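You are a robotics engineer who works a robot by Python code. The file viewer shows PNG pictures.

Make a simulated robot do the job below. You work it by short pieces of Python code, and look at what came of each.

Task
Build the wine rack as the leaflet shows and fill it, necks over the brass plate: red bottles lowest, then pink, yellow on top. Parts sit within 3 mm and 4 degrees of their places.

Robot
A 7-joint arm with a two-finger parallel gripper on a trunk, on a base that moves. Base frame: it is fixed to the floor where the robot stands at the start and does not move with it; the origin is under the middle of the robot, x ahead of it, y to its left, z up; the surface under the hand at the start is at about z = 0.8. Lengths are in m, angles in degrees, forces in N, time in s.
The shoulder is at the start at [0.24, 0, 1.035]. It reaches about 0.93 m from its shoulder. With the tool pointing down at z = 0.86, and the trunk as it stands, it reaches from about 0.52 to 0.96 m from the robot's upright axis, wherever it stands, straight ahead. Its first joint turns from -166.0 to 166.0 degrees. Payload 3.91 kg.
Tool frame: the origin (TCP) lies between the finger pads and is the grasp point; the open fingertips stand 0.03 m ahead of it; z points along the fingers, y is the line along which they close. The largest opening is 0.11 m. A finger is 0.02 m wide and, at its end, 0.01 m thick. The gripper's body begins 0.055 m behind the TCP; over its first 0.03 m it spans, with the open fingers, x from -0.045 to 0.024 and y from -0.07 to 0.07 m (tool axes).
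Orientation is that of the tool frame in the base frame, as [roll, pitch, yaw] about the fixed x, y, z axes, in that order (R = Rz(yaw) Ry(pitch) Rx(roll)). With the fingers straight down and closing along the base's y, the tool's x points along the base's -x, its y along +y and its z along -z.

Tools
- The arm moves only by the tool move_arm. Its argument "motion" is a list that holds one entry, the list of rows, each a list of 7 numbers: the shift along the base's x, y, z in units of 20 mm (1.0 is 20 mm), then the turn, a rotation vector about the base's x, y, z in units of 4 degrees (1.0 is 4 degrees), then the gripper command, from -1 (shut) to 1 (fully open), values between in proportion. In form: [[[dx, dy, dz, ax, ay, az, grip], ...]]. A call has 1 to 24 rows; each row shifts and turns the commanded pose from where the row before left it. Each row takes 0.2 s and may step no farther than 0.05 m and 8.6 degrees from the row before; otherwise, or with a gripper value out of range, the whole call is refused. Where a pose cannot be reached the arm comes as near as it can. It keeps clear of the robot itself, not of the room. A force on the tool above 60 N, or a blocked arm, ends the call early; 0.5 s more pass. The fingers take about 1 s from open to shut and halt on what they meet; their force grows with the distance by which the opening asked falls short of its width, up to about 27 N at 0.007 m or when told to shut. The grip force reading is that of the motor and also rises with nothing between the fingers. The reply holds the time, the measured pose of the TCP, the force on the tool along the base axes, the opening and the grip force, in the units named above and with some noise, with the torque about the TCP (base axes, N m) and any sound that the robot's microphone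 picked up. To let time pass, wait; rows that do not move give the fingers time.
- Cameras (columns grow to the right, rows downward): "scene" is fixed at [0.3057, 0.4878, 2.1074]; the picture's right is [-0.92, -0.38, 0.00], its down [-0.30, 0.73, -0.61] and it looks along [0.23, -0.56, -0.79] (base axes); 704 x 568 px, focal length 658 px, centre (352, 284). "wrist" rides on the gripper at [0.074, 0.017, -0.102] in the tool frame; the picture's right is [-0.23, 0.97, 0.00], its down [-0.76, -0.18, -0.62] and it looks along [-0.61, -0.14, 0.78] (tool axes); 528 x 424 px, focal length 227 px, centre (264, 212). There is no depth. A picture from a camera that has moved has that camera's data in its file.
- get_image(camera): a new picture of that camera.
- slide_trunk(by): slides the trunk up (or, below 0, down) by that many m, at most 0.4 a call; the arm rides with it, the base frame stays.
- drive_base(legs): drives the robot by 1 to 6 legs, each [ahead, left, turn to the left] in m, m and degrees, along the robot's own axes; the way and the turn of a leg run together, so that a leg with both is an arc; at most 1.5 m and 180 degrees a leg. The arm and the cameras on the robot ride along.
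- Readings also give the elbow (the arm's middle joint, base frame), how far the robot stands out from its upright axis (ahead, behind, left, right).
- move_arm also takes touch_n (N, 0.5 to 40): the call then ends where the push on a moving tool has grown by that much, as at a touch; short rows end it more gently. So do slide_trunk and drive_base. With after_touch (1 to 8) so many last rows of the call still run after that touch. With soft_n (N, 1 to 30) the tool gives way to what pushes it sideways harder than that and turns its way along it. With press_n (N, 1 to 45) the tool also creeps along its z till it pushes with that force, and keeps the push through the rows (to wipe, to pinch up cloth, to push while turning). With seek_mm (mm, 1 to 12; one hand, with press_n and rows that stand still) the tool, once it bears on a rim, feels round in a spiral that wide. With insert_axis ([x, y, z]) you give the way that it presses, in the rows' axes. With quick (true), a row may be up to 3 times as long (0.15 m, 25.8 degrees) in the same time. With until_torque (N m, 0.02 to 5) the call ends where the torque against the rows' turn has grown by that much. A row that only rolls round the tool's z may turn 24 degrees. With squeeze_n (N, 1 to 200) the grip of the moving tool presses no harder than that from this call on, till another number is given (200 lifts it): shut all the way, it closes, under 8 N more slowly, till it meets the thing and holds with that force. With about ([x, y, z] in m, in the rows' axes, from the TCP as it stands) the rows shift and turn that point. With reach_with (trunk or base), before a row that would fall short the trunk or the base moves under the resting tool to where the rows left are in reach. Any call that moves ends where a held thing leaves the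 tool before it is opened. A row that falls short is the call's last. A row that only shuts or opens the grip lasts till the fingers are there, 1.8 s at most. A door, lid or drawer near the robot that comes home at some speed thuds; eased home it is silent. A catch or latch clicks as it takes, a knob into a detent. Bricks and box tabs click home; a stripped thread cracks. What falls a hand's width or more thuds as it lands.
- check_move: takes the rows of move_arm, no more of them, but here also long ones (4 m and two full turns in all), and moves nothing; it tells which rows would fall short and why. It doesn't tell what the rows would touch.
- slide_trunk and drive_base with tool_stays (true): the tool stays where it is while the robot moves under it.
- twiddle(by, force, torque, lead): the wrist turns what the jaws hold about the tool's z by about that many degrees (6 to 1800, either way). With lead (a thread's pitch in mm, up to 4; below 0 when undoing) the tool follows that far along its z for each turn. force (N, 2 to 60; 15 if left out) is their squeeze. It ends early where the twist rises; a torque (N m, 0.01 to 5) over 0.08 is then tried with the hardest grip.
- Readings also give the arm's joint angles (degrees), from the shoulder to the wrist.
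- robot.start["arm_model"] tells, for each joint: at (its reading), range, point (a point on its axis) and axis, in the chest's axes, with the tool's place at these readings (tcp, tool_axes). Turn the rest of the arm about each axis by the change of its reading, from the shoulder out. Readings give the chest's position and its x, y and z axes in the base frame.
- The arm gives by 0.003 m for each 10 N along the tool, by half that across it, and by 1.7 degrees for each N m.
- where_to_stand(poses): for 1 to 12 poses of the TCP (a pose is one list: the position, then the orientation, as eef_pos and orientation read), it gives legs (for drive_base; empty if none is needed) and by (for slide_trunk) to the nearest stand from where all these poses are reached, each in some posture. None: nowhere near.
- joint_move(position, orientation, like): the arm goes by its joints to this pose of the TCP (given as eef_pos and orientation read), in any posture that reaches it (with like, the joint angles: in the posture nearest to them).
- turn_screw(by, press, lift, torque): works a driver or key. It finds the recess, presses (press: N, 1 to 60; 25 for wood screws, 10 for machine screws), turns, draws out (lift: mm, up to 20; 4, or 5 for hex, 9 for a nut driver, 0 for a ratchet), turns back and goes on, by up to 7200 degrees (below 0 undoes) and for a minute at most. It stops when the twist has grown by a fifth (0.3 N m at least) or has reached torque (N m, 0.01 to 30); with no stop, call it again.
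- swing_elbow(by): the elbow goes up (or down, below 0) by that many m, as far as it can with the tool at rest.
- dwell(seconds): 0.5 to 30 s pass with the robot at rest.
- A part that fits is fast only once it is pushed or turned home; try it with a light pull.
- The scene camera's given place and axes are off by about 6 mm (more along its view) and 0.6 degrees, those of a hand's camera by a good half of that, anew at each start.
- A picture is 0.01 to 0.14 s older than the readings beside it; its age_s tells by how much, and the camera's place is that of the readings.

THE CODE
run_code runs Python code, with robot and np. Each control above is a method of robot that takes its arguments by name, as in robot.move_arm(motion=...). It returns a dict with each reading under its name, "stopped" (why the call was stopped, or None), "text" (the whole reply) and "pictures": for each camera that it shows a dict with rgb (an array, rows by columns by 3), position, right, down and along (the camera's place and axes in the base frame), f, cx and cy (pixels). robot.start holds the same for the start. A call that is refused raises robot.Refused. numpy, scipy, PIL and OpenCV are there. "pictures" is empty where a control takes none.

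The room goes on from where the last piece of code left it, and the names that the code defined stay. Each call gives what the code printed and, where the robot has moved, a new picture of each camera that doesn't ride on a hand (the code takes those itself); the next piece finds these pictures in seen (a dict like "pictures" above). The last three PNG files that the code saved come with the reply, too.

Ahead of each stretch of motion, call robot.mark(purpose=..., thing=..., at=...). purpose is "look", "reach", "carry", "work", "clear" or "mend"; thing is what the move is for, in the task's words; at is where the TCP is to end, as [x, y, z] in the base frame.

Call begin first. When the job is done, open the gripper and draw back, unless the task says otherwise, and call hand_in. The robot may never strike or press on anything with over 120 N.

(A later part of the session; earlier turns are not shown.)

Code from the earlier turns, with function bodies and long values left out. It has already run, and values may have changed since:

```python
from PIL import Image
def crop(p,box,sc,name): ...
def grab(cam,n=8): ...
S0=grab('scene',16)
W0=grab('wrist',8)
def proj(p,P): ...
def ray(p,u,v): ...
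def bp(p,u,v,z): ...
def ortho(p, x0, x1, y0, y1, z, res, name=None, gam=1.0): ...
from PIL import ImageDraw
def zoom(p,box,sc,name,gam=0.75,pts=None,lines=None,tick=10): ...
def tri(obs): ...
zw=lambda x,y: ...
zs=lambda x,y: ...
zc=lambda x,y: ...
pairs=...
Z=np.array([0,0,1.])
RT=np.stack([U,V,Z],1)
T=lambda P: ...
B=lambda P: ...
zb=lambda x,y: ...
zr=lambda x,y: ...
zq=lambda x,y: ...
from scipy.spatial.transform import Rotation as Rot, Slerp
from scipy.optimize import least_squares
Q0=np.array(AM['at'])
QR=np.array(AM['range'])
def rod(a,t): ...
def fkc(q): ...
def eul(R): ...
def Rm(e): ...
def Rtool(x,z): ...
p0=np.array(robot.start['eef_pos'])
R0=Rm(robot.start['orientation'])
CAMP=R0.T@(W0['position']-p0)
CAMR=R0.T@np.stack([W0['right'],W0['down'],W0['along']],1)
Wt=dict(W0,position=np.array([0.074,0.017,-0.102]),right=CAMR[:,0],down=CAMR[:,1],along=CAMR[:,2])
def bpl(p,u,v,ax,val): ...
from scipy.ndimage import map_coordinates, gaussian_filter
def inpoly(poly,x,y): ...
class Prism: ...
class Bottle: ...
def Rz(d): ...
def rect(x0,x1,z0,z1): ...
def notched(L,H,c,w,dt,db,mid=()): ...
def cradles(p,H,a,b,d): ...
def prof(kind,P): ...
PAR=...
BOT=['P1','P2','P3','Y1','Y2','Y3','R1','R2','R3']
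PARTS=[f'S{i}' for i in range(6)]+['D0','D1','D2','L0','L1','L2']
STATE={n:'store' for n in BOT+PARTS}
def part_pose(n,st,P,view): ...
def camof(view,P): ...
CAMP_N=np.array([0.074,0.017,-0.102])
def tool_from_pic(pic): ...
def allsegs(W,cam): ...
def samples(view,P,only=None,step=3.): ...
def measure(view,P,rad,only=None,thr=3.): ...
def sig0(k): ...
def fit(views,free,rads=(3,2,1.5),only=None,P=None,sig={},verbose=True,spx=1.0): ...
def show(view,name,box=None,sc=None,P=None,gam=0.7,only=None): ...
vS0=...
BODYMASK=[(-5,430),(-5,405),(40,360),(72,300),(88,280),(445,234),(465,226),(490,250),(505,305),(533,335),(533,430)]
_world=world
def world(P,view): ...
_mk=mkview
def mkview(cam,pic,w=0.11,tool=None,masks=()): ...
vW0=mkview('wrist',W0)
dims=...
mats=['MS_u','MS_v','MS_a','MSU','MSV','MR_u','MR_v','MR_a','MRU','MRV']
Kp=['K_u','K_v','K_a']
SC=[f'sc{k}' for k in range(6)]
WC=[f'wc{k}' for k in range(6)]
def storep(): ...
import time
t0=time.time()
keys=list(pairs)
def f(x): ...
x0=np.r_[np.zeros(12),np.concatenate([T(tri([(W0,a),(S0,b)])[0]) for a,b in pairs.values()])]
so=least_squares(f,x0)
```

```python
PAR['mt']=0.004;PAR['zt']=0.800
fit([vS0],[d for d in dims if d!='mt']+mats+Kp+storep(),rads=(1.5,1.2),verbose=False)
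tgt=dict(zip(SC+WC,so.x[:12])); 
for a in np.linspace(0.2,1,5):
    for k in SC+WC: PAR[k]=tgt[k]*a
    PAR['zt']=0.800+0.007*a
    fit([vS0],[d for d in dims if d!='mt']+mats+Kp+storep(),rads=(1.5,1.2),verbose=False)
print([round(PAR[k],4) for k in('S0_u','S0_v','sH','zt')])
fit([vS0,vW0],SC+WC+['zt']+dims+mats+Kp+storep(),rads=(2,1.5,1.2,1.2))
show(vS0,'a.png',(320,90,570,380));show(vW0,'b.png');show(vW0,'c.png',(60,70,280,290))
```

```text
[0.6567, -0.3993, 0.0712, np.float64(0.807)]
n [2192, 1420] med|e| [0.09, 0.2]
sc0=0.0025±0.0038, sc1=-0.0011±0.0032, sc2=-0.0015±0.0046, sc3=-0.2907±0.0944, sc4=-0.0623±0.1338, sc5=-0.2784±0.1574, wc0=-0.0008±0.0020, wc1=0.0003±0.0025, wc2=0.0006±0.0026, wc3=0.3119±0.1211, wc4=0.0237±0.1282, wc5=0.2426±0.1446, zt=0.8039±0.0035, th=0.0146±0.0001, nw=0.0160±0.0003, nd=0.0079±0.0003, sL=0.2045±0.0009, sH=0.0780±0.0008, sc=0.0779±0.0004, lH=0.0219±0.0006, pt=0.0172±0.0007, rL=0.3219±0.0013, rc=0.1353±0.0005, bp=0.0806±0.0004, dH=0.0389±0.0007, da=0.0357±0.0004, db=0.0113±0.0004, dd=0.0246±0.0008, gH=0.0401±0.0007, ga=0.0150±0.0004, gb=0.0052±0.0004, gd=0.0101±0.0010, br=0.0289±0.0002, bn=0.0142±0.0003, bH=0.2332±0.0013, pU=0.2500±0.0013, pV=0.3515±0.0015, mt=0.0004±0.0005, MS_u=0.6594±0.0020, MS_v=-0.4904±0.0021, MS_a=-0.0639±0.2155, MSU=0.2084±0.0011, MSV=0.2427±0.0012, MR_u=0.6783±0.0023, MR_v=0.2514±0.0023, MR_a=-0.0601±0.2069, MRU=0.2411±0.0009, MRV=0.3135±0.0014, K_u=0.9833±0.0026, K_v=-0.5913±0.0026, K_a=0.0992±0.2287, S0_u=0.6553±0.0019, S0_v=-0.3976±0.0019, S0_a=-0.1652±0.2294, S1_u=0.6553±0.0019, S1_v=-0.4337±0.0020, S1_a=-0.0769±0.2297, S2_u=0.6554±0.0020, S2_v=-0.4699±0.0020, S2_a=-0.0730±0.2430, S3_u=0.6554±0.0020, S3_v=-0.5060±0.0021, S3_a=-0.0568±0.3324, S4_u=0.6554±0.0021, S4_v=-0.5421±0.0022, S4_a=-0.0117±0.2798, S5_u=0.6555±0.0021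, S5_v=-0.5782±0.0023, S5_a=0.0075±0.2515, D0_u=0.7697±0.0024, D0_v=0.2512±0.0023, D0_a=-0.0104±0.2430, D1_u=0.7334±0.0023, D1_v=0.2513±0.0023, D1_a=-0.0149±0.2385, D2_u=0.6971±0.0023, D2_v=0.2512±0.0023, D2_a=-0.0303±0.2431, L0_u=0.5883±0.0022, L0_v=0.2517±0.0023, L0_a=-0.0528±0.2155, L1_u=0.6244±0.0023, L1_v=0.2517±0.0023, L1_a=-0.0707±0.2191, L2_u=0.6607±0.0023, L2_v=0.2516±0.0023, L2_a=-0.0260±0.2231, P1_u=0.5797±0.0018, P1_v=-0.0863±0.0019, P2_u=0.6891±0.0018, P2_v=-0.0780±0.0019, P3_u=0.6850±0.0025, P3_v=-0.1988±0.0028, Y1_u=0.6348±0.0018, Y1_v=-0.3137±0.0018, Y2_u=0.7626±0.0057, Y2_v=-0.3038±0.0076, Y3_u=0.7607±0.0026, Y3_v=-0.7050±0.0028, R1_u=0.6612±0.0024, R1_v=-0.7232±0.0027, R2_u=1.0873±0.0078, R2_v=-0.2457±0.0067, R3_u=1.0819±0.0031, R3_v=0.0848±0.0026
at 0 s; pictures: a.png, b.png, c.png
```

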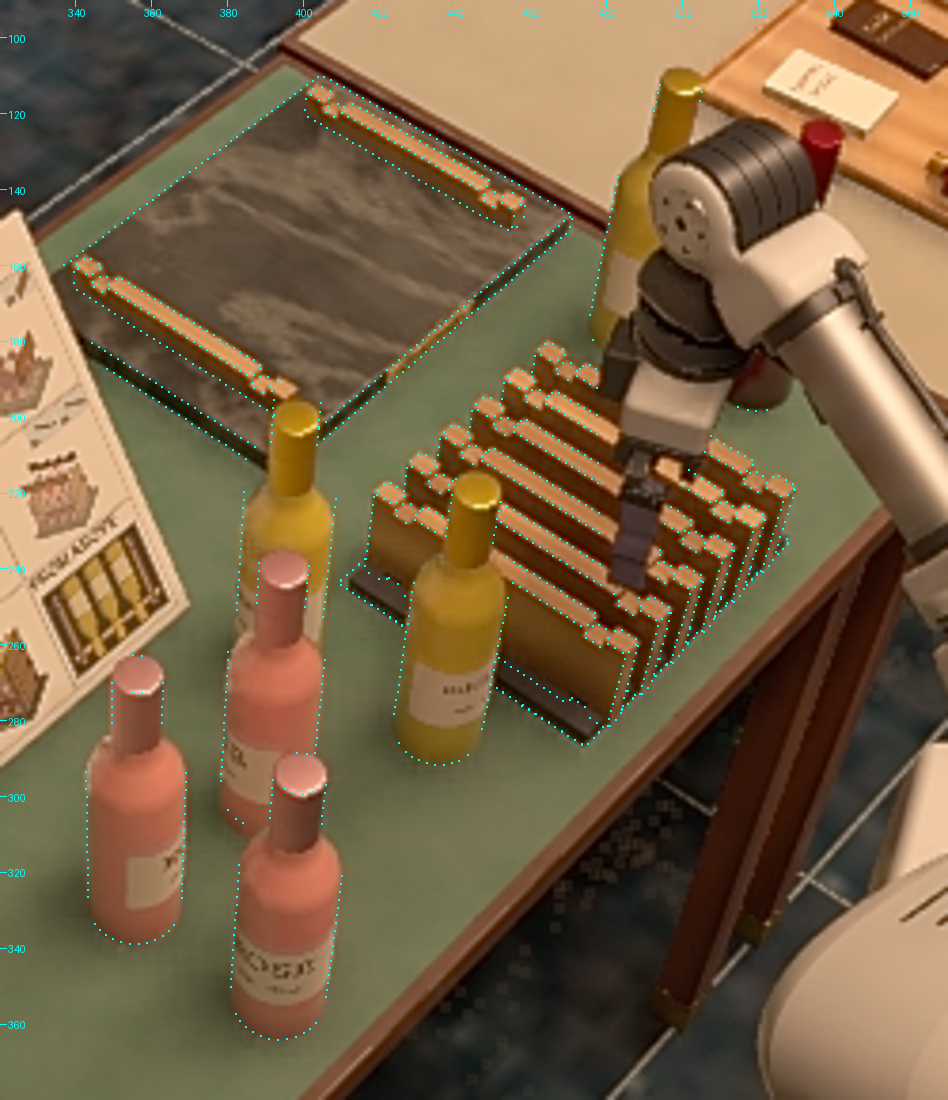

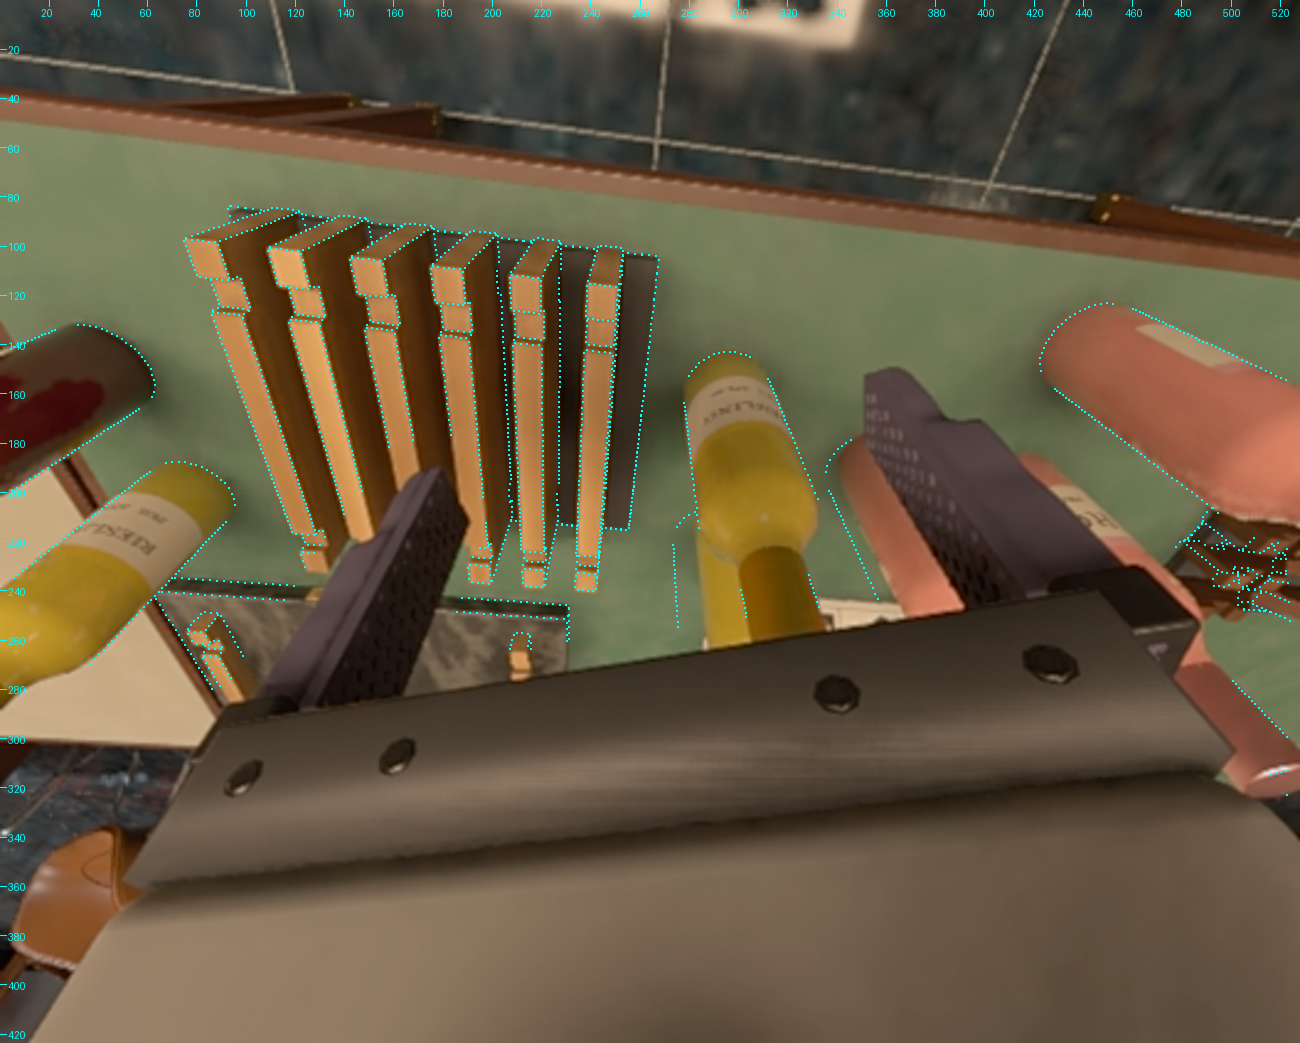

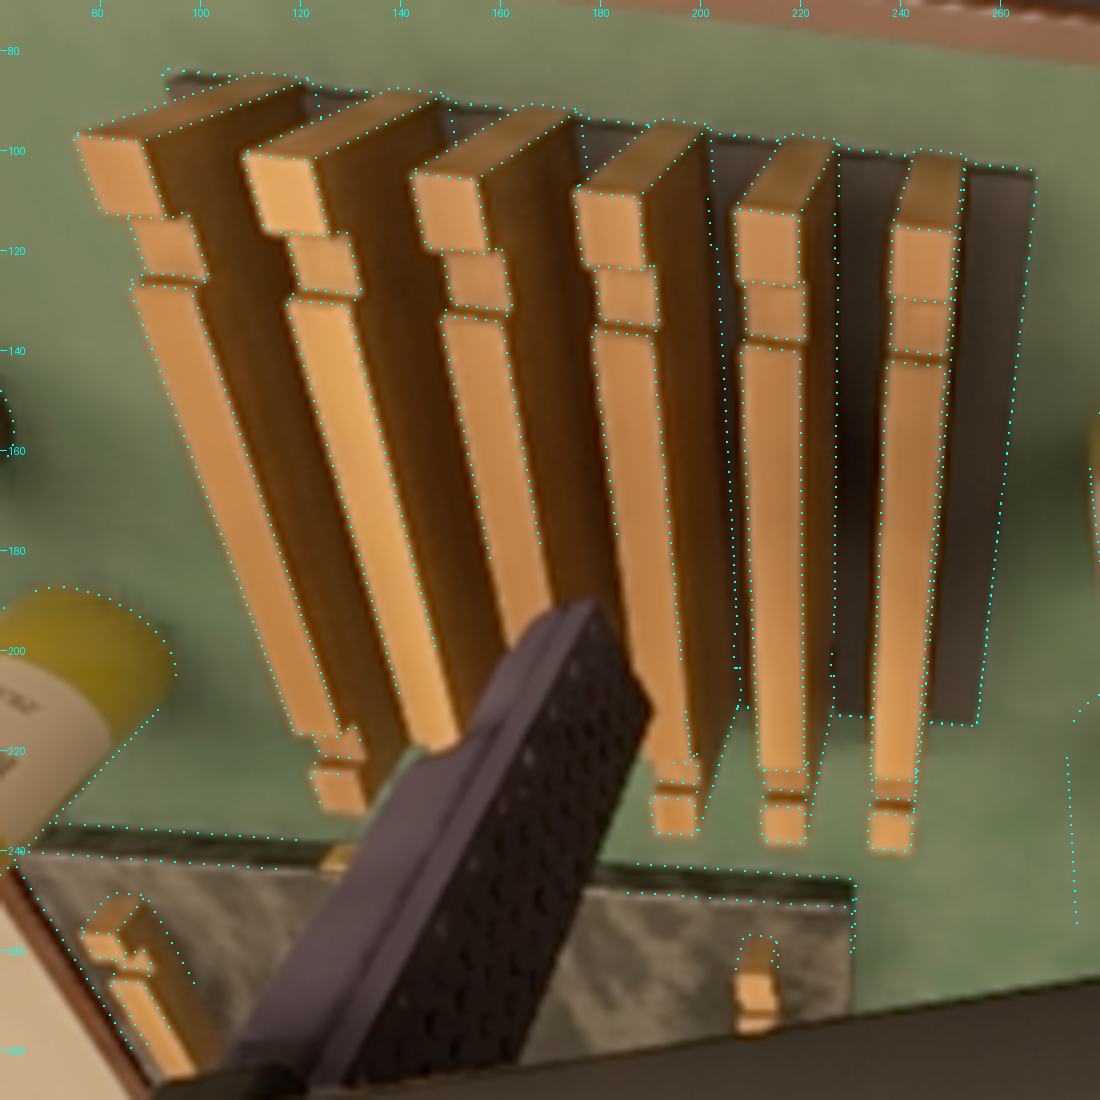

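```python
PAR.update(mt=0.008,sH=0.070,Y2_u=0.752,Y2_v=-0.289,P3_u=0.68,P3_v=-0.193,R2_u=1.078,R2_v=-0.238,MSU=0.198,MSV=0.24,MS_u=0.6554,MS_v=-0.488,MRU=0.24,MRV=0.31,dH=0.034,gH=0.035)
for n in PARTS:
    if n[0]!='S': PAR[n+'_v']+=0.001
fit([vS0,vW0],SC+WC+['zt']+dims+mats+Kp+storep(),rads=(1.5,1.2,1.,1.),sig=dict(mt=0.001))
show(vS0,'a.png',(150,330,360,530));show(vW0,'b.png')
# ---------- kinematics in table frame
def chest_pose(st):  # st=(u,v,heading in table frame,z of shoulder) for the robot's axis
    R=Rz(st[2]);return R,np.array([st[0],st[1],st[3]])+R@[0.14,0,0]
def fk(q,st):
    Rc,oc=chest_pose(st);p,R,pts,axs=fkc(q);return Rc@p+oc,Rc@R,pts@Rc.T+oc,axs@Rc.T
def ik(q,st,p,R,it=40,null=None):
    q=np.array(q,float)
    for _ in range(it):
        p1,R1,pts,axs=fk(q,st);e=np.r_[p-p1,0.3*Rot.from_matrix(R@R1.T).as_rotvec()]
        if np.linalg.norm(e)<2e-5: break
        J=np.r_[np.cross(axs,p1-pts).T,0.3*axs.T];act=np.ones(7,bool)
        for k in range(3):
            Jm=J*act;dq=Jm.T@np.linalg.solve(Jm@Jm.T+1e-4*np.eye(6),e);dq*=min(1,0.3/(abs(dq).max()+1e-12))
            qn=q+np.degrees(dq);bad=((qn<QR[:,0])&(q<=QR[:,0]+1e-6))|((qn>QR[:,1])&(q>=QR[:,1]-1e-6))
            if not(bad&act).any(): break
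            act&=~bad
        q=np.clip(qn,QR[:,0],QR[:,1])
    return q,np.linalg.norm(e)
def sdbox(X,c,h,R=np.eye(3)):
    d=abs((X-c)@R)-h;return np.linalg.norm(np.maximum(d,0),axis=1)+np.minimum(d.max(1),0)
def sdcyl(X,o,ax,r,h0,h1):
    d=X-o;h=d@ax;rr=np.linalg.norm(d-h[:,None]*ax,axis=1);a=np.c_[rr-r,abs(h-(h0+h1)/2)-(h1-h0)/2]
    return np.linalg.norm(np.maximum(a,0),axis=1)+np.minimum(a.max(1),0)
def obstacles(state=None,skip=()):
    st=state or STATE;P=PAR;O={};zt=P['zt']
    O['table']=lambda X:sdbox(X,np.array([0.845,-0.8,zt-0.05]),np.array([0.33,1.31,0.05]))
    O['tray']=lambda X:sdbox(X,np.array([0.78,-1.2,zt]),np.array([0.17,0.2,0.04]))
    a=np.arctan2(0.152,0.26);Rl=rod([0,1,0],a)
    O['leaf']=lambda X:sdbox(X,np.array([0.905,-0.075,zt+0.131]),np.array([0.003,0.214,0.153]),Rl)
    O['plate']=lambda X:sdbox(X,np.array([P['K_u'],P['K_v'],zt]),np.array([0.125,0.175,0.017]))
    for s in _world(P,dict(state={k:(v if v!='hand' else 'store') for k,v in st.items()})):
        if s.name in skip or st.get(s.name) in('hand',): continue
        if isinstance(s,Bottle): O[s.name]=lambda X,s=s:np.minimum(sdcyl(X,s.o,s.ax,0.029,0,0.17),sdcyl(X,s.o,s.ax,0.0145,0,0.235))
        elif s.name in PARTS+['sill']:
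            L=s.prof[:,0].max();H=s.prof[:,1].max()
            O[s.name+('' if s.name not in O else '2')]=lambda X,s=s,L=L,H=H:sdbox(X,s.o+[0,0,H/2],np.array([L,0.007,H/2]),s.R)
    return {k:v for k,v in O.items() if k not in skip}
def grid(xs,ys,zs): return np.array([[x,y,z] for x in xs for y in ys for z in zs])
def hand_pts(w):
    H=[];
    H.append(('fing',grid([-.01,.01],[s*(w/2+d) for s in(-1,1) for d in(0,.009)],[.03,.015]),0.0))
    H.append(('fing',grid([-.01,.01],[s*(w/2+d) for s in(-1,1) for d in(0,.014)],[0,-.015,-.03,-.045]),0.0))
    H.append(('palm',grid([-.045,-.022,0,.024],np.linspace(-.07,.07,9),[-.055,-.07,-.085]),0.0))
    H.append(('body',grid([-.045,-.005,.03],np.linspace(-.055,.055,5),[-.1,-.12]),0.012))
    H.append(('cam',np.array([[.078,.017,-.11],[.06,.01,-.125]]),0.024))
    H.append(('flange',np.array([[0,0,-.14],[0,0,-.165]]),0.05))
    return H
def arm_pts(q,st,w=0.11,held=None):
    p,R,pts,axs=fk(q,st);L=[(n,X@R.T+p,r) for n,X,r in hand_pts(w)]
    S,E,Wr=pts[1],pts[3],pts[5];t=np.linspace(0,1,10)[:,None]
    L+=[('wrist',np.array([Wr+axs[5]*.025,Wr-axs[5]*.025]),0.05),('fore',E+(Wr-E)*t,0.048),('elbow',E[None],0.07),('upper',S+(E-S)*t,0.06)]
    if held is not None: L+=[('held',X@R.T+p,r) for X,r in held]
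    return L
def clear(q,st,O,w=0.11,held=None,ign=()):
    L=[l for l in arm_pts(q,st,w,held) if l[0] not in ign];X=np.concatenate([l[1] for l in L]);r=np.concatenate([[l[2]]*len(l[1]) for l in L]);nm=sum([[l[0]]*len(l[1]) for l in L],[])
    best=(9,'','')
    for k,f in O.items():
        d=f(X)-r;i=d.argmin()
        if d[i]<best[0]: best=(round(float(d[i]),3),nm[i],k)
    return best
ST0=(0,0,19.5,1.035)
print(fk(Q0,ST0)[0],tool_from_pic(W0)[0],clear(Q0,ST0,obstacles()))
```

```text
n [2130, 1406] med|e| [0.1, 0.19]
sc0=0.0034±0.0038, sc1=-0.0025±0.0032, sc2=-0.0013±0.0046, sc3=-0.3012±0.0945, sc4=-0.1114±0.1338, sc5=-0.1736±0.1578, wc0=-0.0002±0.0019, wc1=0.0003±0.0025, wc2=0.0013±0.0026, wc3=0.1977±0.1229, wc4=-0.0534±0.1270, wc5=0.3287±0.1433, zt=0.8035±0.0035, th=0.0145±0.0001, nw=0.0159±0.0003, nd=0.0079±0.0003, sL=0.2040±0.0009, sH=0.0718±0.0007, sc=0.0777±0.0004, lH=0.0218±0.0006, pt=0.0175±0.0007, rL=0.3202±0.0013, rc=0.1350±0.0005, bp=0.0801±0.0004, dH=0.0385±0.0006, da=0.0355±0.0004, db=0.0112±0.0004, dd=0.0243±0.0008, gH=0.0397±0.0007, ga=0.0149±0.0004, gb=0.0051±0.0004, gd=0.0099±0.0010, br=0.0289±0.0002, bn=0.0142±0.0003, bH=0.2339±0.0013, pU=0.2499±0.0013, pV=0.3513±0.0015, mt=0.0088±0.0006, MS_u=0.6569±0.0020, MS_v=-0.4879±0.0022, MS_a=-0.2042±0.2363, MSU=0.2012±0.0014, MSV=0.2370±0.0017, MR_u=0.6783±0.0023, MR_v=0.2517±0.0023, MR_a=-0.1384±0.2298, MRU=0.2367±0.0010, MRV=0.3099±0.0016, K_u=0.9842±0.0026, K_v=-0.5922±0.0026, K_a=-0.0467±0.2317, S0_u=0.6552±0.0019, S0_v=-0.3971±0.0019, S0_a=-0.2342±0.2342, S1_u=0.6551±0.0019, S1_v=-0.4329±0.0019, S1_a=-0.1640±0.2314, S2_u=0.6551±0.0020, S2_v=-0.4689±0.0020, S2_a=-0.2543±0.2438, S3_u=0.6551±0.0020, S3_v=-0.5048±0.0021, S3_a=-0.1874±0.3424, S4_u=0.6551±0.0021, S4_v=-0.5407±0.0022, S4_a=-0.2024±0.2837, S5_u=0.6551±0.0021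, S5_v=-0.5766±0.0023, S5_a=-0.1968±0.2560, D0_u=0.7678±0.0023, D0_v=0.2524±0.0023, D0_a=-0.1001±0.2473, D1_u=0.7316±0.0023, D1_v=0.2526±0.0023, D1_a=-0.1260±0.2367, D2_u=0.6955±0.0023, D2_v=0.2525±0.0023, D2_a=-0.1525±0.2396, L0_u=0.5872±0.0022, L0_v=0.2531±0.0023, L0_a=-0.1385±0.2161, L1_u=0.6232±0.0022, L1_v=0.2530±0.0023, L1_a=-0.1515±0.2199, L2_u=0.6593±0.0023, L2_v=0.2529±0.0023, L2_a=-0.1126±0.2237, P1_u=0.5809±0.0018, P1_v=-0.0869±0.0018, P2_u=0.6901±0.0018, P2_v=-0.0784±0.0018, P3_u=0.6802±0.0018, P3_v=-0.1918±0.0018, Y1_u=0.6354±0.0018, Y1_v=-0.3135±0.0018, Y2_u=0.7512±0.0020, Y2_v=-0.2873±0.0019, Y3_u=0.7608±0.0025, Y3_v=-0.7049±0.0027, R1_u=0.6616±0.0024, R1_v=-0.7231±0.0027, R2_u=1.0777±0.0078, R2_v=-0.2380±0.0067, R3_u=1.0841±0.0032, R3_v=0.0834±0.0026
[ 0.5509 -0.3756  1.0571] [ 0.5503 -0.3751  1.0572] (0.079, 'fing', 'Y1')
at 0 s; pictures: a.png, b.png
```

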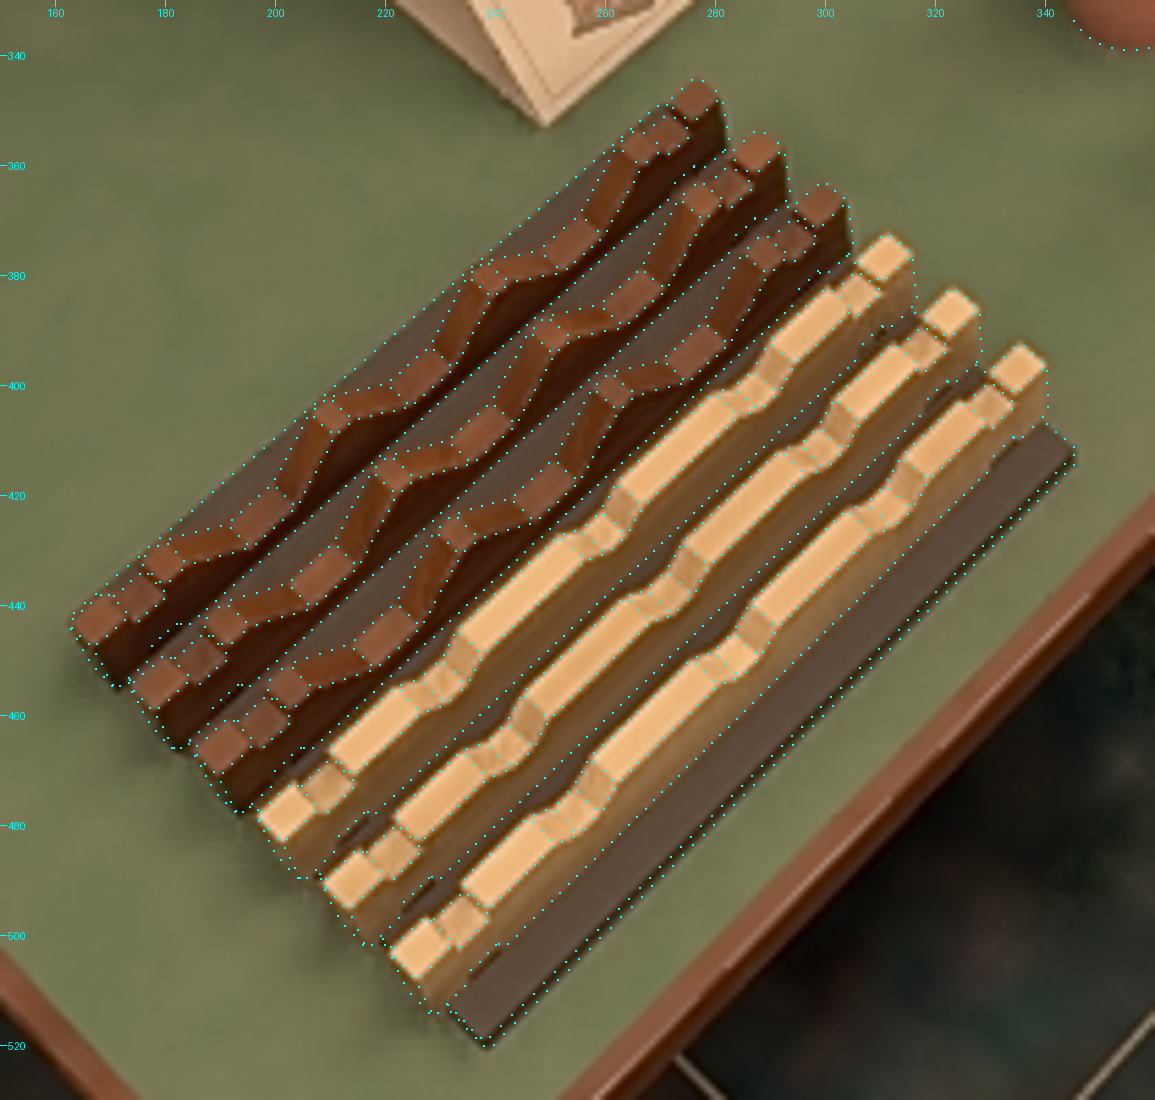

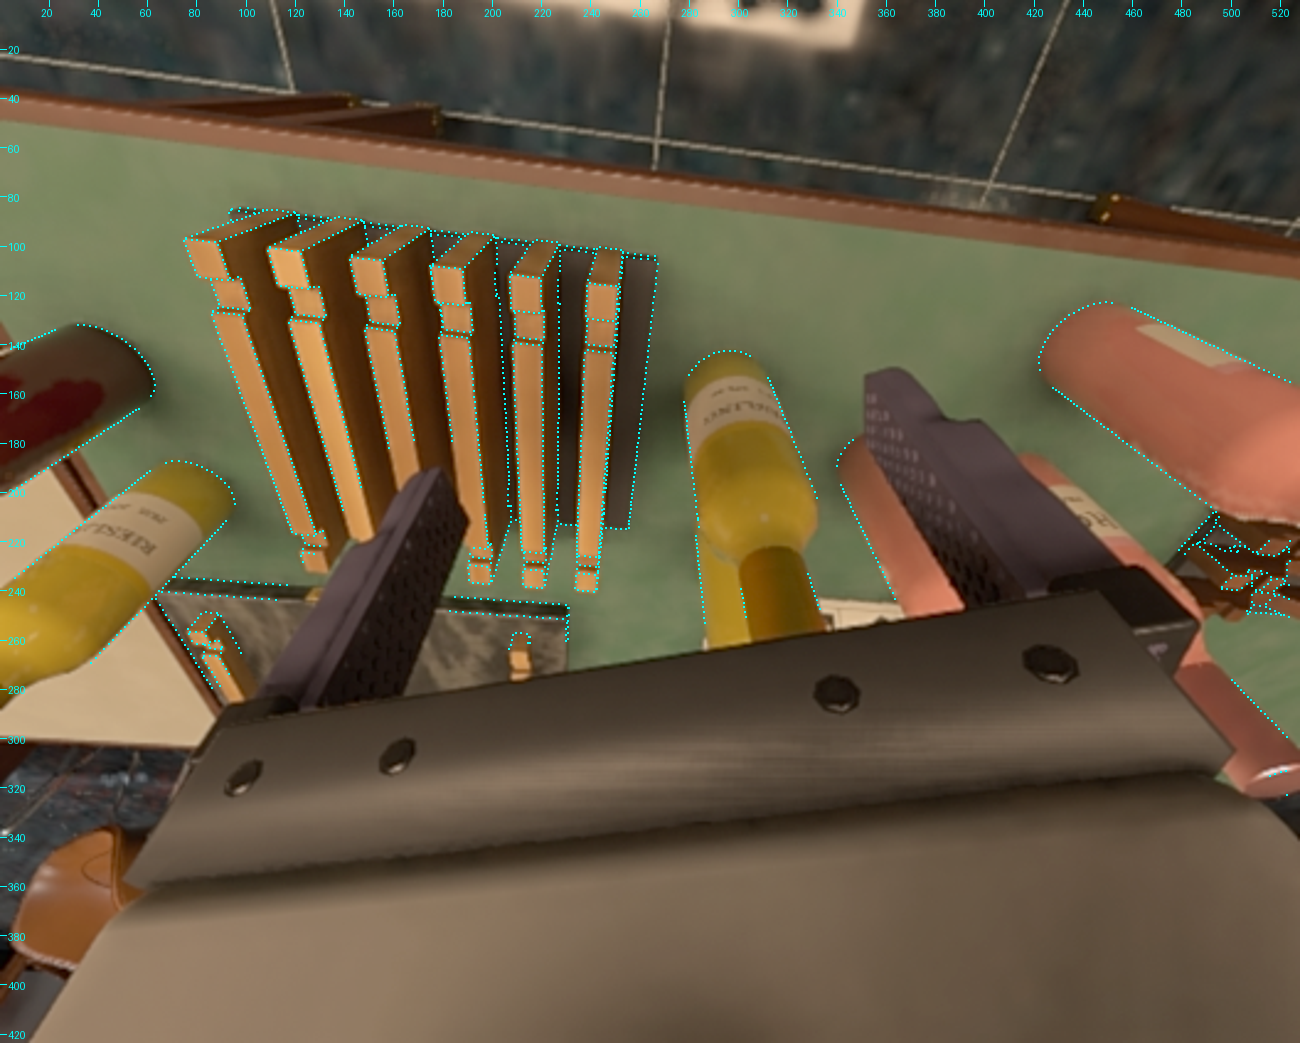

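```python
LAST=dict(robot.start); CMD=dict(p=tool_from_pic(W0)[0],R=tool_from_pic(W0)[1],g=1.0); LOG=[]
def stand(r=None):
    r=r or LAST;Rc=RT.T@np.array(r['chest axes']).T;h=np.degrees(np.arctan2(Rc[1,0],Rc[0,0]));c=T(r['chest position'])-Rz(h)@[0.14,0,0]
    return (c[0],c[1],h,c[2])
def qnow(): return np.array(LAST['joint angles'])
def gcmd(w): return float(np.clip(w/0.11*2-1,-1,1))
def curve(wps,rad=0.05,n=400):
    # wps: list of (p,R); corners rounded in position and orientation alike
    P=[np.array(w[0],float) for w in wps];Rs=[Rot.from_matrix(w[1]) for w in wps];m=len(P)-1
    ang=[(Rs[i+1]*Rs[i].inv()).magnitude() for i in range(m)]
    ln=np.array([max(np.linalg.norm(P[i+1]-P[i]),ang[i]*0.32,1e-6) for i in range(m)]);s=np.r_[0,np.cumsum(ln)]
    sl=Slerp(s,Rot.concatenate(Rs));Pa=np.array(P)
    lin=lambda t:(np.array([np.interp(t,s,Pa[:,k]) for k in range(3)]),sl(np.clip(t,0,s[-1])))
    rr=[0]+[min(rad[i-1] if np.ndim(rad) else rad,ln[i-1]*(.5 if i>1 else .9),ln[i]*(.5 if i<m-1 else .9)) for i in range(1,m)]+[0]
    out=[];ss=np.linspace(0,s[-1],n)
    mix=lambda a,b,f:(a[0]+(b[0]-a[0])*f,Rot.from_rotvec((b[1]*a[1].inv()).as_rotvec()*f)*a[1])
    for t in ss:
        for i in range(1,m):
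            if abs(t-s[i])<rr[i]:
                f=(t-s[i]+rr[i])/(2*rr[i]);a,b,c=lin(s[i]-rr[i]),lin(s[i]),lin(s[i]+rr[i]);out.append(mix(mix(a,b,f),mix(b,c,f),f));break
        else: out.append(lin(t))
    return out,ss/s[-1],s/s[-1]
def plan(wps,rad=0.05,vmax=0.046,amax=0.016,v0=0.012,v1=0.006,start=None,wmax=8.0):
    start=start or (CMD['p'],CMD['R']);C,f,fw=curve([start]+list(wps),rad)
    d=np.array([max(np.linalg.norm(b[0]-a[0]),np.degrees((b[1]*a[1].inv()).magnitude())*vmax/wmax,1e-9) for a,b in zip(C,C[1:])]);s=np.r_[0,np.cumsum(d)];sm=(s[1:]+s[:-1])/2
    v=np.minimum(vmax,np.minimum(np.sqrt(v0**2*.25+2*amax*sm),np.sqrt(v1**2*.25+2*amax*.6*(s[-1]-sm))));t=np.r_[0,np.cumsum(d/v)];N=max(1,int(np.ceil(t[-1])))
    out=[]
    for k in range(1,N+1):
        x=np.interp(t[-1]*k/N,t,np.arange(len(C)));i=min(int(x),len(C)-2);a=x-i
        out.append((C[i][0]+(C[i+1][0]-C[i][0])*a,(Rot.from_rotvec((C[i+1][1]*C[i][1].inv()).as_rotvec()*a)*C[i][1]).as_matrix()))
    return out
def rows_of(path,g,start=None):
    p,R=start or (CMD['p'],CMD['R']);rows=[];g=np.broadcast_to(g,len(path))
    for (p1,R1),gi in zip(path,g):
        rows.append([float(x) for x in np.r_[B(p1-p)/0.02,np.degrees(B(Rot.from_matrix(R1@R.T).as_rotvec()))/4,gi]]);p,R=p1,R1
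    return rows
def sim(path,q=None,st=None,O=None,w=0.11,held=None,ign=(),pr=1):
    q=qnow() if q is None else q;st=st or stand();O=obstacles() if O is None else O;worst=(9,);me=0;mdq=0
    for i,(p,R) in enumerate(path):
        q0=q;q,e=ik(q,st,p,R);c=clear(q,st,O,w,held,ign);me=max(me,e);mdq=max(mdq,abs(q-q0).max())
        if c[0]<worst[0]: worst=c+(i,)
        if pr>1: print(i,p,q.round(0),'el',fk(q,st)[2][3].round(3),round(e,4),c)
    if pr: print(len(path),'rows; worst',worst,'err',round(me,4),'maxdq',round(mdq),'end q',q.round(0),'elbow',fk(q,st)[2][3].round(3))
    return q,worst,me
def Rdown(psi): return Rtool([np.cos(np.radians(psi)),np.sin(np.radians(psi)),0],[0,0,-1])
stU=(0,0,19.5,1.167);s0=(CMD['p']+[0,0,0.132],CMD['R'])
pa=plan([([0.74,-0.13,1.12],Rdown(-165))],start=s0); q1,_,_=sim(pa,Q0,stU,w=0.04,pr=2)
pb=plan([([0.768,0.10,1.1],Rdown(-110)),([0.768,0.25,0.98],Rdown(-90)),([0.768,0.25,0.84],Rdown(-90))],start=pa[-1]); q2,_,_=sim(pb,q1,stU,w=0.026,pr=2,O=obstacles(skip=['D0','D1','table']))
```

```text
0 [ 0.5576 -0.3657  1.1865] [ 112.   99.  -66.   79.   95. -115.  -29.] el [ 0.244 -0.274  1.237] 0.0 (0.135, 'fing', 'Y1')
1 [ 0.5729 -0.3459  1.1809] [ 110.   98.  -66.   82.   95. -114.  -25.] el [ 0.253 -0.274  1.234] 0.0 (0.121, 'fing', 'Y1')
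2 [ 0.596  -0.3161  1.1725] [ 108.   98.  -67.   84.   96. -114.  -20.] el [ 0.268 -0.274  1.23 ] 0.0 (0.105, 'fing', 'Y1')
3 [ 0.6211 -0.2836  1.1634] [ 105.   97.  -68.   86.   96. -113.  -14.] el [ 0.289 -0.271  1.227] 0.0 (0.095, 'fing', 'Y1')
4 [ 0.6463 -0.2511  1.1542] [ 101.   97.  -69.   88.   97. -111.   -9.] el [ 0.311 -0.267  1.224] 0.0 (0.088, 'fing', 'Y1')
5 [ 0.6715 -0.2185  1.145 ] [  97.   97.  -70.   88.   97. -110.   -4.] el [ 0.336 -0.26   1.222] 0.0 (0.077, 'fing', 'P3')
6 [ 0.6948 -0.1884  1.1365] [  93.   97.  -71.   88.   96. -109.    1.] el [ 0.36  -0.252  1.22 ] 0.0 (0.068, 'fing', 'P3')
7 [ 0.7133 -0.1645  1.1297] [  89.   97.  -72.   87.   96. -108.    4.] el [ 0.38  -0.243  1.219] 0.0 (0.063, 'fing', 'P3')
8 [ 0.727  -0.1468  1.1247] [  87.   97.  -73.   86.   96. -107.    6.] el [ 0.395 -0.236  1.218] 0.0 (0.065, 'fing', 'P2')
9 [ 0.7359 -0.1353  1.1215] [  85.   96.  -73.   86.   95. -107.    7.] el [ 0.404 -0.231  1.218] 0.0 (0.06, 'fing', 'P2')
10 [ 0.74 -0.13  1.12] [  84.   96.  -74.   85.   95. -107.    7.] el [ 0.409 -0.228  1.217] 0.0 (0.058, 'fing', 'P2')
11 rows; worst (0.058, 'fing', 'P2', 10) err 0.0 maxdq 6 end q [  84.   96.  -74.   85.   95. -107.    7.] elbow [ 0.409 -0.228  1.217]
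0 [ 0.7412 -0.1198  1.1191] [  84.   96.  -74.   86.   95. -107.    6.] el [ 0.412 -0.226  1.217] 0.0 (0.058, 'fing', 'P2')
1 [ 0.7439 -0.0981  1.1172] [  82.   96.  -74.   87.   96. -107.    4.] el [ 0.421 -0.221  1.216] 0.0 (0.053, 'fing', 'P2')
2 [ 0.7477 -0.0664  1.1145] [  80.   96.  -74.   89.   96. -106.    1.] el [ 0.434 -0.212  1.214] 0.0 (0.056, 'fing', 'P2')
3 [ 0.7518 -0.0331  1.1116] [  77.   96.  -74.   90.   96. -106.   -3.] el [ 0.449 -0.201  1.213] 0.0 (0.068, 'fing', 'P2')
4 [0.7558 0.0001 1.1087] [  73.   96.  -74.   91.   96. -106.   -7.] el [ 0.464 -0.188  1.212] 0.0 (0.088, 'fing', 'P2')
5 [0.7599 0.0334 1.1058] [  70.   96.  -74.   91.   96. -105.  -12.] el [ 0.48  -0.174  1.211] 0.0 (0.113, 'fing', 'P2')
6 [0.7639 0.0667 1.1028] [  66.   95.  -75.   91.   96. -105.  -16.] el [ 0.496 -0.157  1.21 ] 0.0 (0.127, 'elbow', 'P1')
7 [0.7671 0.105  1.0908] [  62.   95.  -76.   91.   95. -104.  -21.] el [ 0.513 -0.136  1.205] 0.0 (0.111, 'elbow', 'P1')
8 [0.768  0.143  1.0656] [  58.   93.  -78.   91.   93. -102.  -23.] el [ 0.528 -0.117  1.194] 0.0 (0.092, 'elbow', 'P1')
9 [0.768  0.1787 1.037 ] [  54.   91.  -80.   91.   91. -100.  -24.] el [ 0.542 -0.097  1.18 ] 0.0 (0.074, 'elbow', 'P1')
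10 [0.768  0.2144 1.0084] [ 50.  89. -83.  90.  89. -97. -26.] el [ 0.554 -0.073  1.167] 0.0 (0.06, 'elbow', 'P1')
11 [0.768  0.2417 0.9722] [ 47.  87. -85.  88.  87. -95. -28.] el [ 0.562 -0.054  1.15 ] 0.0 (0.044, 'elbow', 'P1')
12 [0.768  0.25   0.9288] [ 46.  84. -88.  88.  84. -91. -29.] el [ 0.562 -0.048  1.129] 0.0 (0.025, 'elbow', 'P1')
13 [0.768  0.25   0.8924] [ 46.  81. -91.  87.  81. -89. -29.] el [ 0.56  -0.046  1.111] 0.0 (0.009, 'elbow', 'P1')
14 [0.768  0.25   0.8655] [ 46.  79. -93.  86.  79. -87. -30.] el [ 0.559 -0.044  1.098] 0.0 (-0.002, 'elbow', 'P1')
15 [0.768 0.25  0.848] [ 45.  78. -94.  85.  78. -85. -30.] el [ 0.558 -0.042  1.089] 0.0 (-0.008, 'elbow', 'P1')
16 [0.768 0.25  0.84 ] [ 45.  77. -94.  84.  78. -85. -30.] el [ 0.557 -0.041  1.085] 0.0 (-0.01, 'elbow', 'P1')
17 rows; worst (-0.01, 'elbow', 'P1', 16) err 0.0 maxdq 5 end q [ 45.  77. -94.  84.  78. -85. -30.] elbow [ 0.557 -0.041  1.085]
at 0 s; pictures: none, as the robot has not moved
```

```python
def wpic(n=1): return grab('wrist',n) if n>1 else robot.get_image(camera='wrist')['pictures']['wrist']
def after(r,quiet=False):
    global LAST
    LAST=r;LOG.append({k:v for k,v in r.items() if k!='pictures'})
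    p,R=tool_from_pic(wpic());dp=p-CMD['p'];dr=np.degrees(Rot.from_matrix(R@CMD['R'].T).as_rotvec())
    extra={k:v for k,v in r.items() if k not in robot.start}
    if not quiet: print('t',r['time_s'],'stop',r['stopped'],'p',p,'err mm',(dp*1e3).round(1),'deg',dr.round(2),'F',T(r['contact_force']).round(1),'M',T(r['ft_torque']).round(2),'w',r['gripper_width'],'gf',r['grasp_force'],'\n   q',r['joint angles'],'elbow',T(r['elbow']).round(3),'stand',np.round(stand(),4),extra)
    return p,R
def resync():
    CMD['p'],CMD['R']=tool_from_pic(wpic())
def go(path,g=None,**kw):
    g=CMD['g'] if g is None else g;rows=rows_of(path,g);assert len(rows)<=24,len(rows)
    r=robot.move_arm(motion=[rows],**kw);CMD['p'],CMD['R']=path[-1];CMD['g']=rows[-1][6];after(r);return r
def chk(path,g=None):
    t=robot.check_move(motion=[rows_of(path,CMD['g'] if g is None else g)])['text'];print('check:',t);return t
robot.mark(purpose='reach',thing='dark rail',at=B([0.768,0.252,0.84]).tolist())
r=robot.slide_trunk(by=0.13);CMD['p']=CMD['p']+[0,0,0.13];after(r);print(r['text'])
resync()
pa=plan([([0.74,-0.13,1.12],Rdown(-160))]);chk(pa);qp,_,_=sim(pa)
r=go(pa,1.0);print(r['text']);print('pred',qp.round(1))
V1=mkview('wrist',wpic(6));show(V1,'a.png');crop(V1['pic'],(0,0,528,424),2.5,'b.png')
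```

```text
t 2.2 stop None p [ 0.5502 -0.3751  1.1862] err mm [-0.1  0.  -1. ] deg [-0.07  0.03  0.04] F [-0.3 -0.2  0.1] M [-0.03 -0.01  0.01] w 0.1104 gf 0.1 
   q [112.4, 99.4, -66.1, 77.8, 94.8, -115.2, -31.5] elbow [ 0.241 -0.273  1.237] stand [ 0.0006 -0.0004 19.5     1.163 ] {}
time_s: 2.2
eef_pos: [0.3937, -0.5379, 1.187]
orientation: [-180.0, 0.0, 180.0]
contact_force: [-0.4, -0.1, 0.1]
ft_torque: [-0.03, 0.0, 0.01]
gripper_width: 0.1104
grasp_force: 0.1
joint angles: [112.4, 99.4, -66.1, 77.8, 94.8, -115.2, -31.5]
elbow: [0.1366, -0.3376, 1.2372]
trunk travel left (down, up): [-0.68, 0.002]
robot x, y, heading: [-0.0027, -0.0041, -0.0]
stands out: [0.445, 0.34, 0.34, 0.608]
chest position: [0.1404, -0.0006, 1.163]
chest axes: [[1.0, 0.0, -0.0002], [0.0, 1.0, 0.0001], [0.0002, -0.0001, 1.0]]
check: every row is in reach
11 rows; worst (0.052, 'fing', 'P2', 10) err 0.0 maxdq 5 end q [  84.   97.  -73.   85.   96. -107.    2.] elbow [ 0.409 -0.228  1.216]
t 4.8 stop None p [ 0.7391 -0.1295  1.1195] err mm [-0.9  0.5 -0.5] deg [ 0.01  0.02 -0.04] F [ 0.2  0.2 -0.2] M [-0.01  0.01  0.  ] w 0.1104 gf 0.1 
   q [86.0, 104.2, -81.6, 85.2, 103.7, -99.3, 0.9] elbow [ 0.396 -0.227  1.257] stand [-0.      0.0003 19.5     1.1643] {"joints allow a turn about the tool's z of": [110.0, -170.0]}
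time_s: 4.8
eef_pos: [0.6528, -0.3701, 1.1207]
orientation: [179.9, 0.0, -179.6]
contact_force: [0.3, 0.1, -0.2]
ft_torque: [-0.01, 0.01, 0.0]
gripper_width: 0.1104
grasp_force: 0.1
joint angles: [86.0, 104.2, -81.6, 85.2, 103.7, -99.3, 0.9]
elbow: [0.2979, -0.3461, 1.2566]
joints allow a turn about the tool's z of: [110.0, -170.0]
trunk travel left (down, up): [-0.68, 0.002]
robot x, y, heading: [-0.0027, -0.0041, -0.0]
stands out: [0.699, 0.34, 0.34, 0.44]
chest position: [0.1401, 0.0003, 1.1643]
chest axes: [[1.0, 0.0, 0.0], [0.0, 1.0, 0.0], [0.0, 0.0, 1.0]]
pred [  84.2   96.8  -73.3   85.2   95.7 -107.1    2.4]
at 5 s; pictures: scene, a.png, b.png
```

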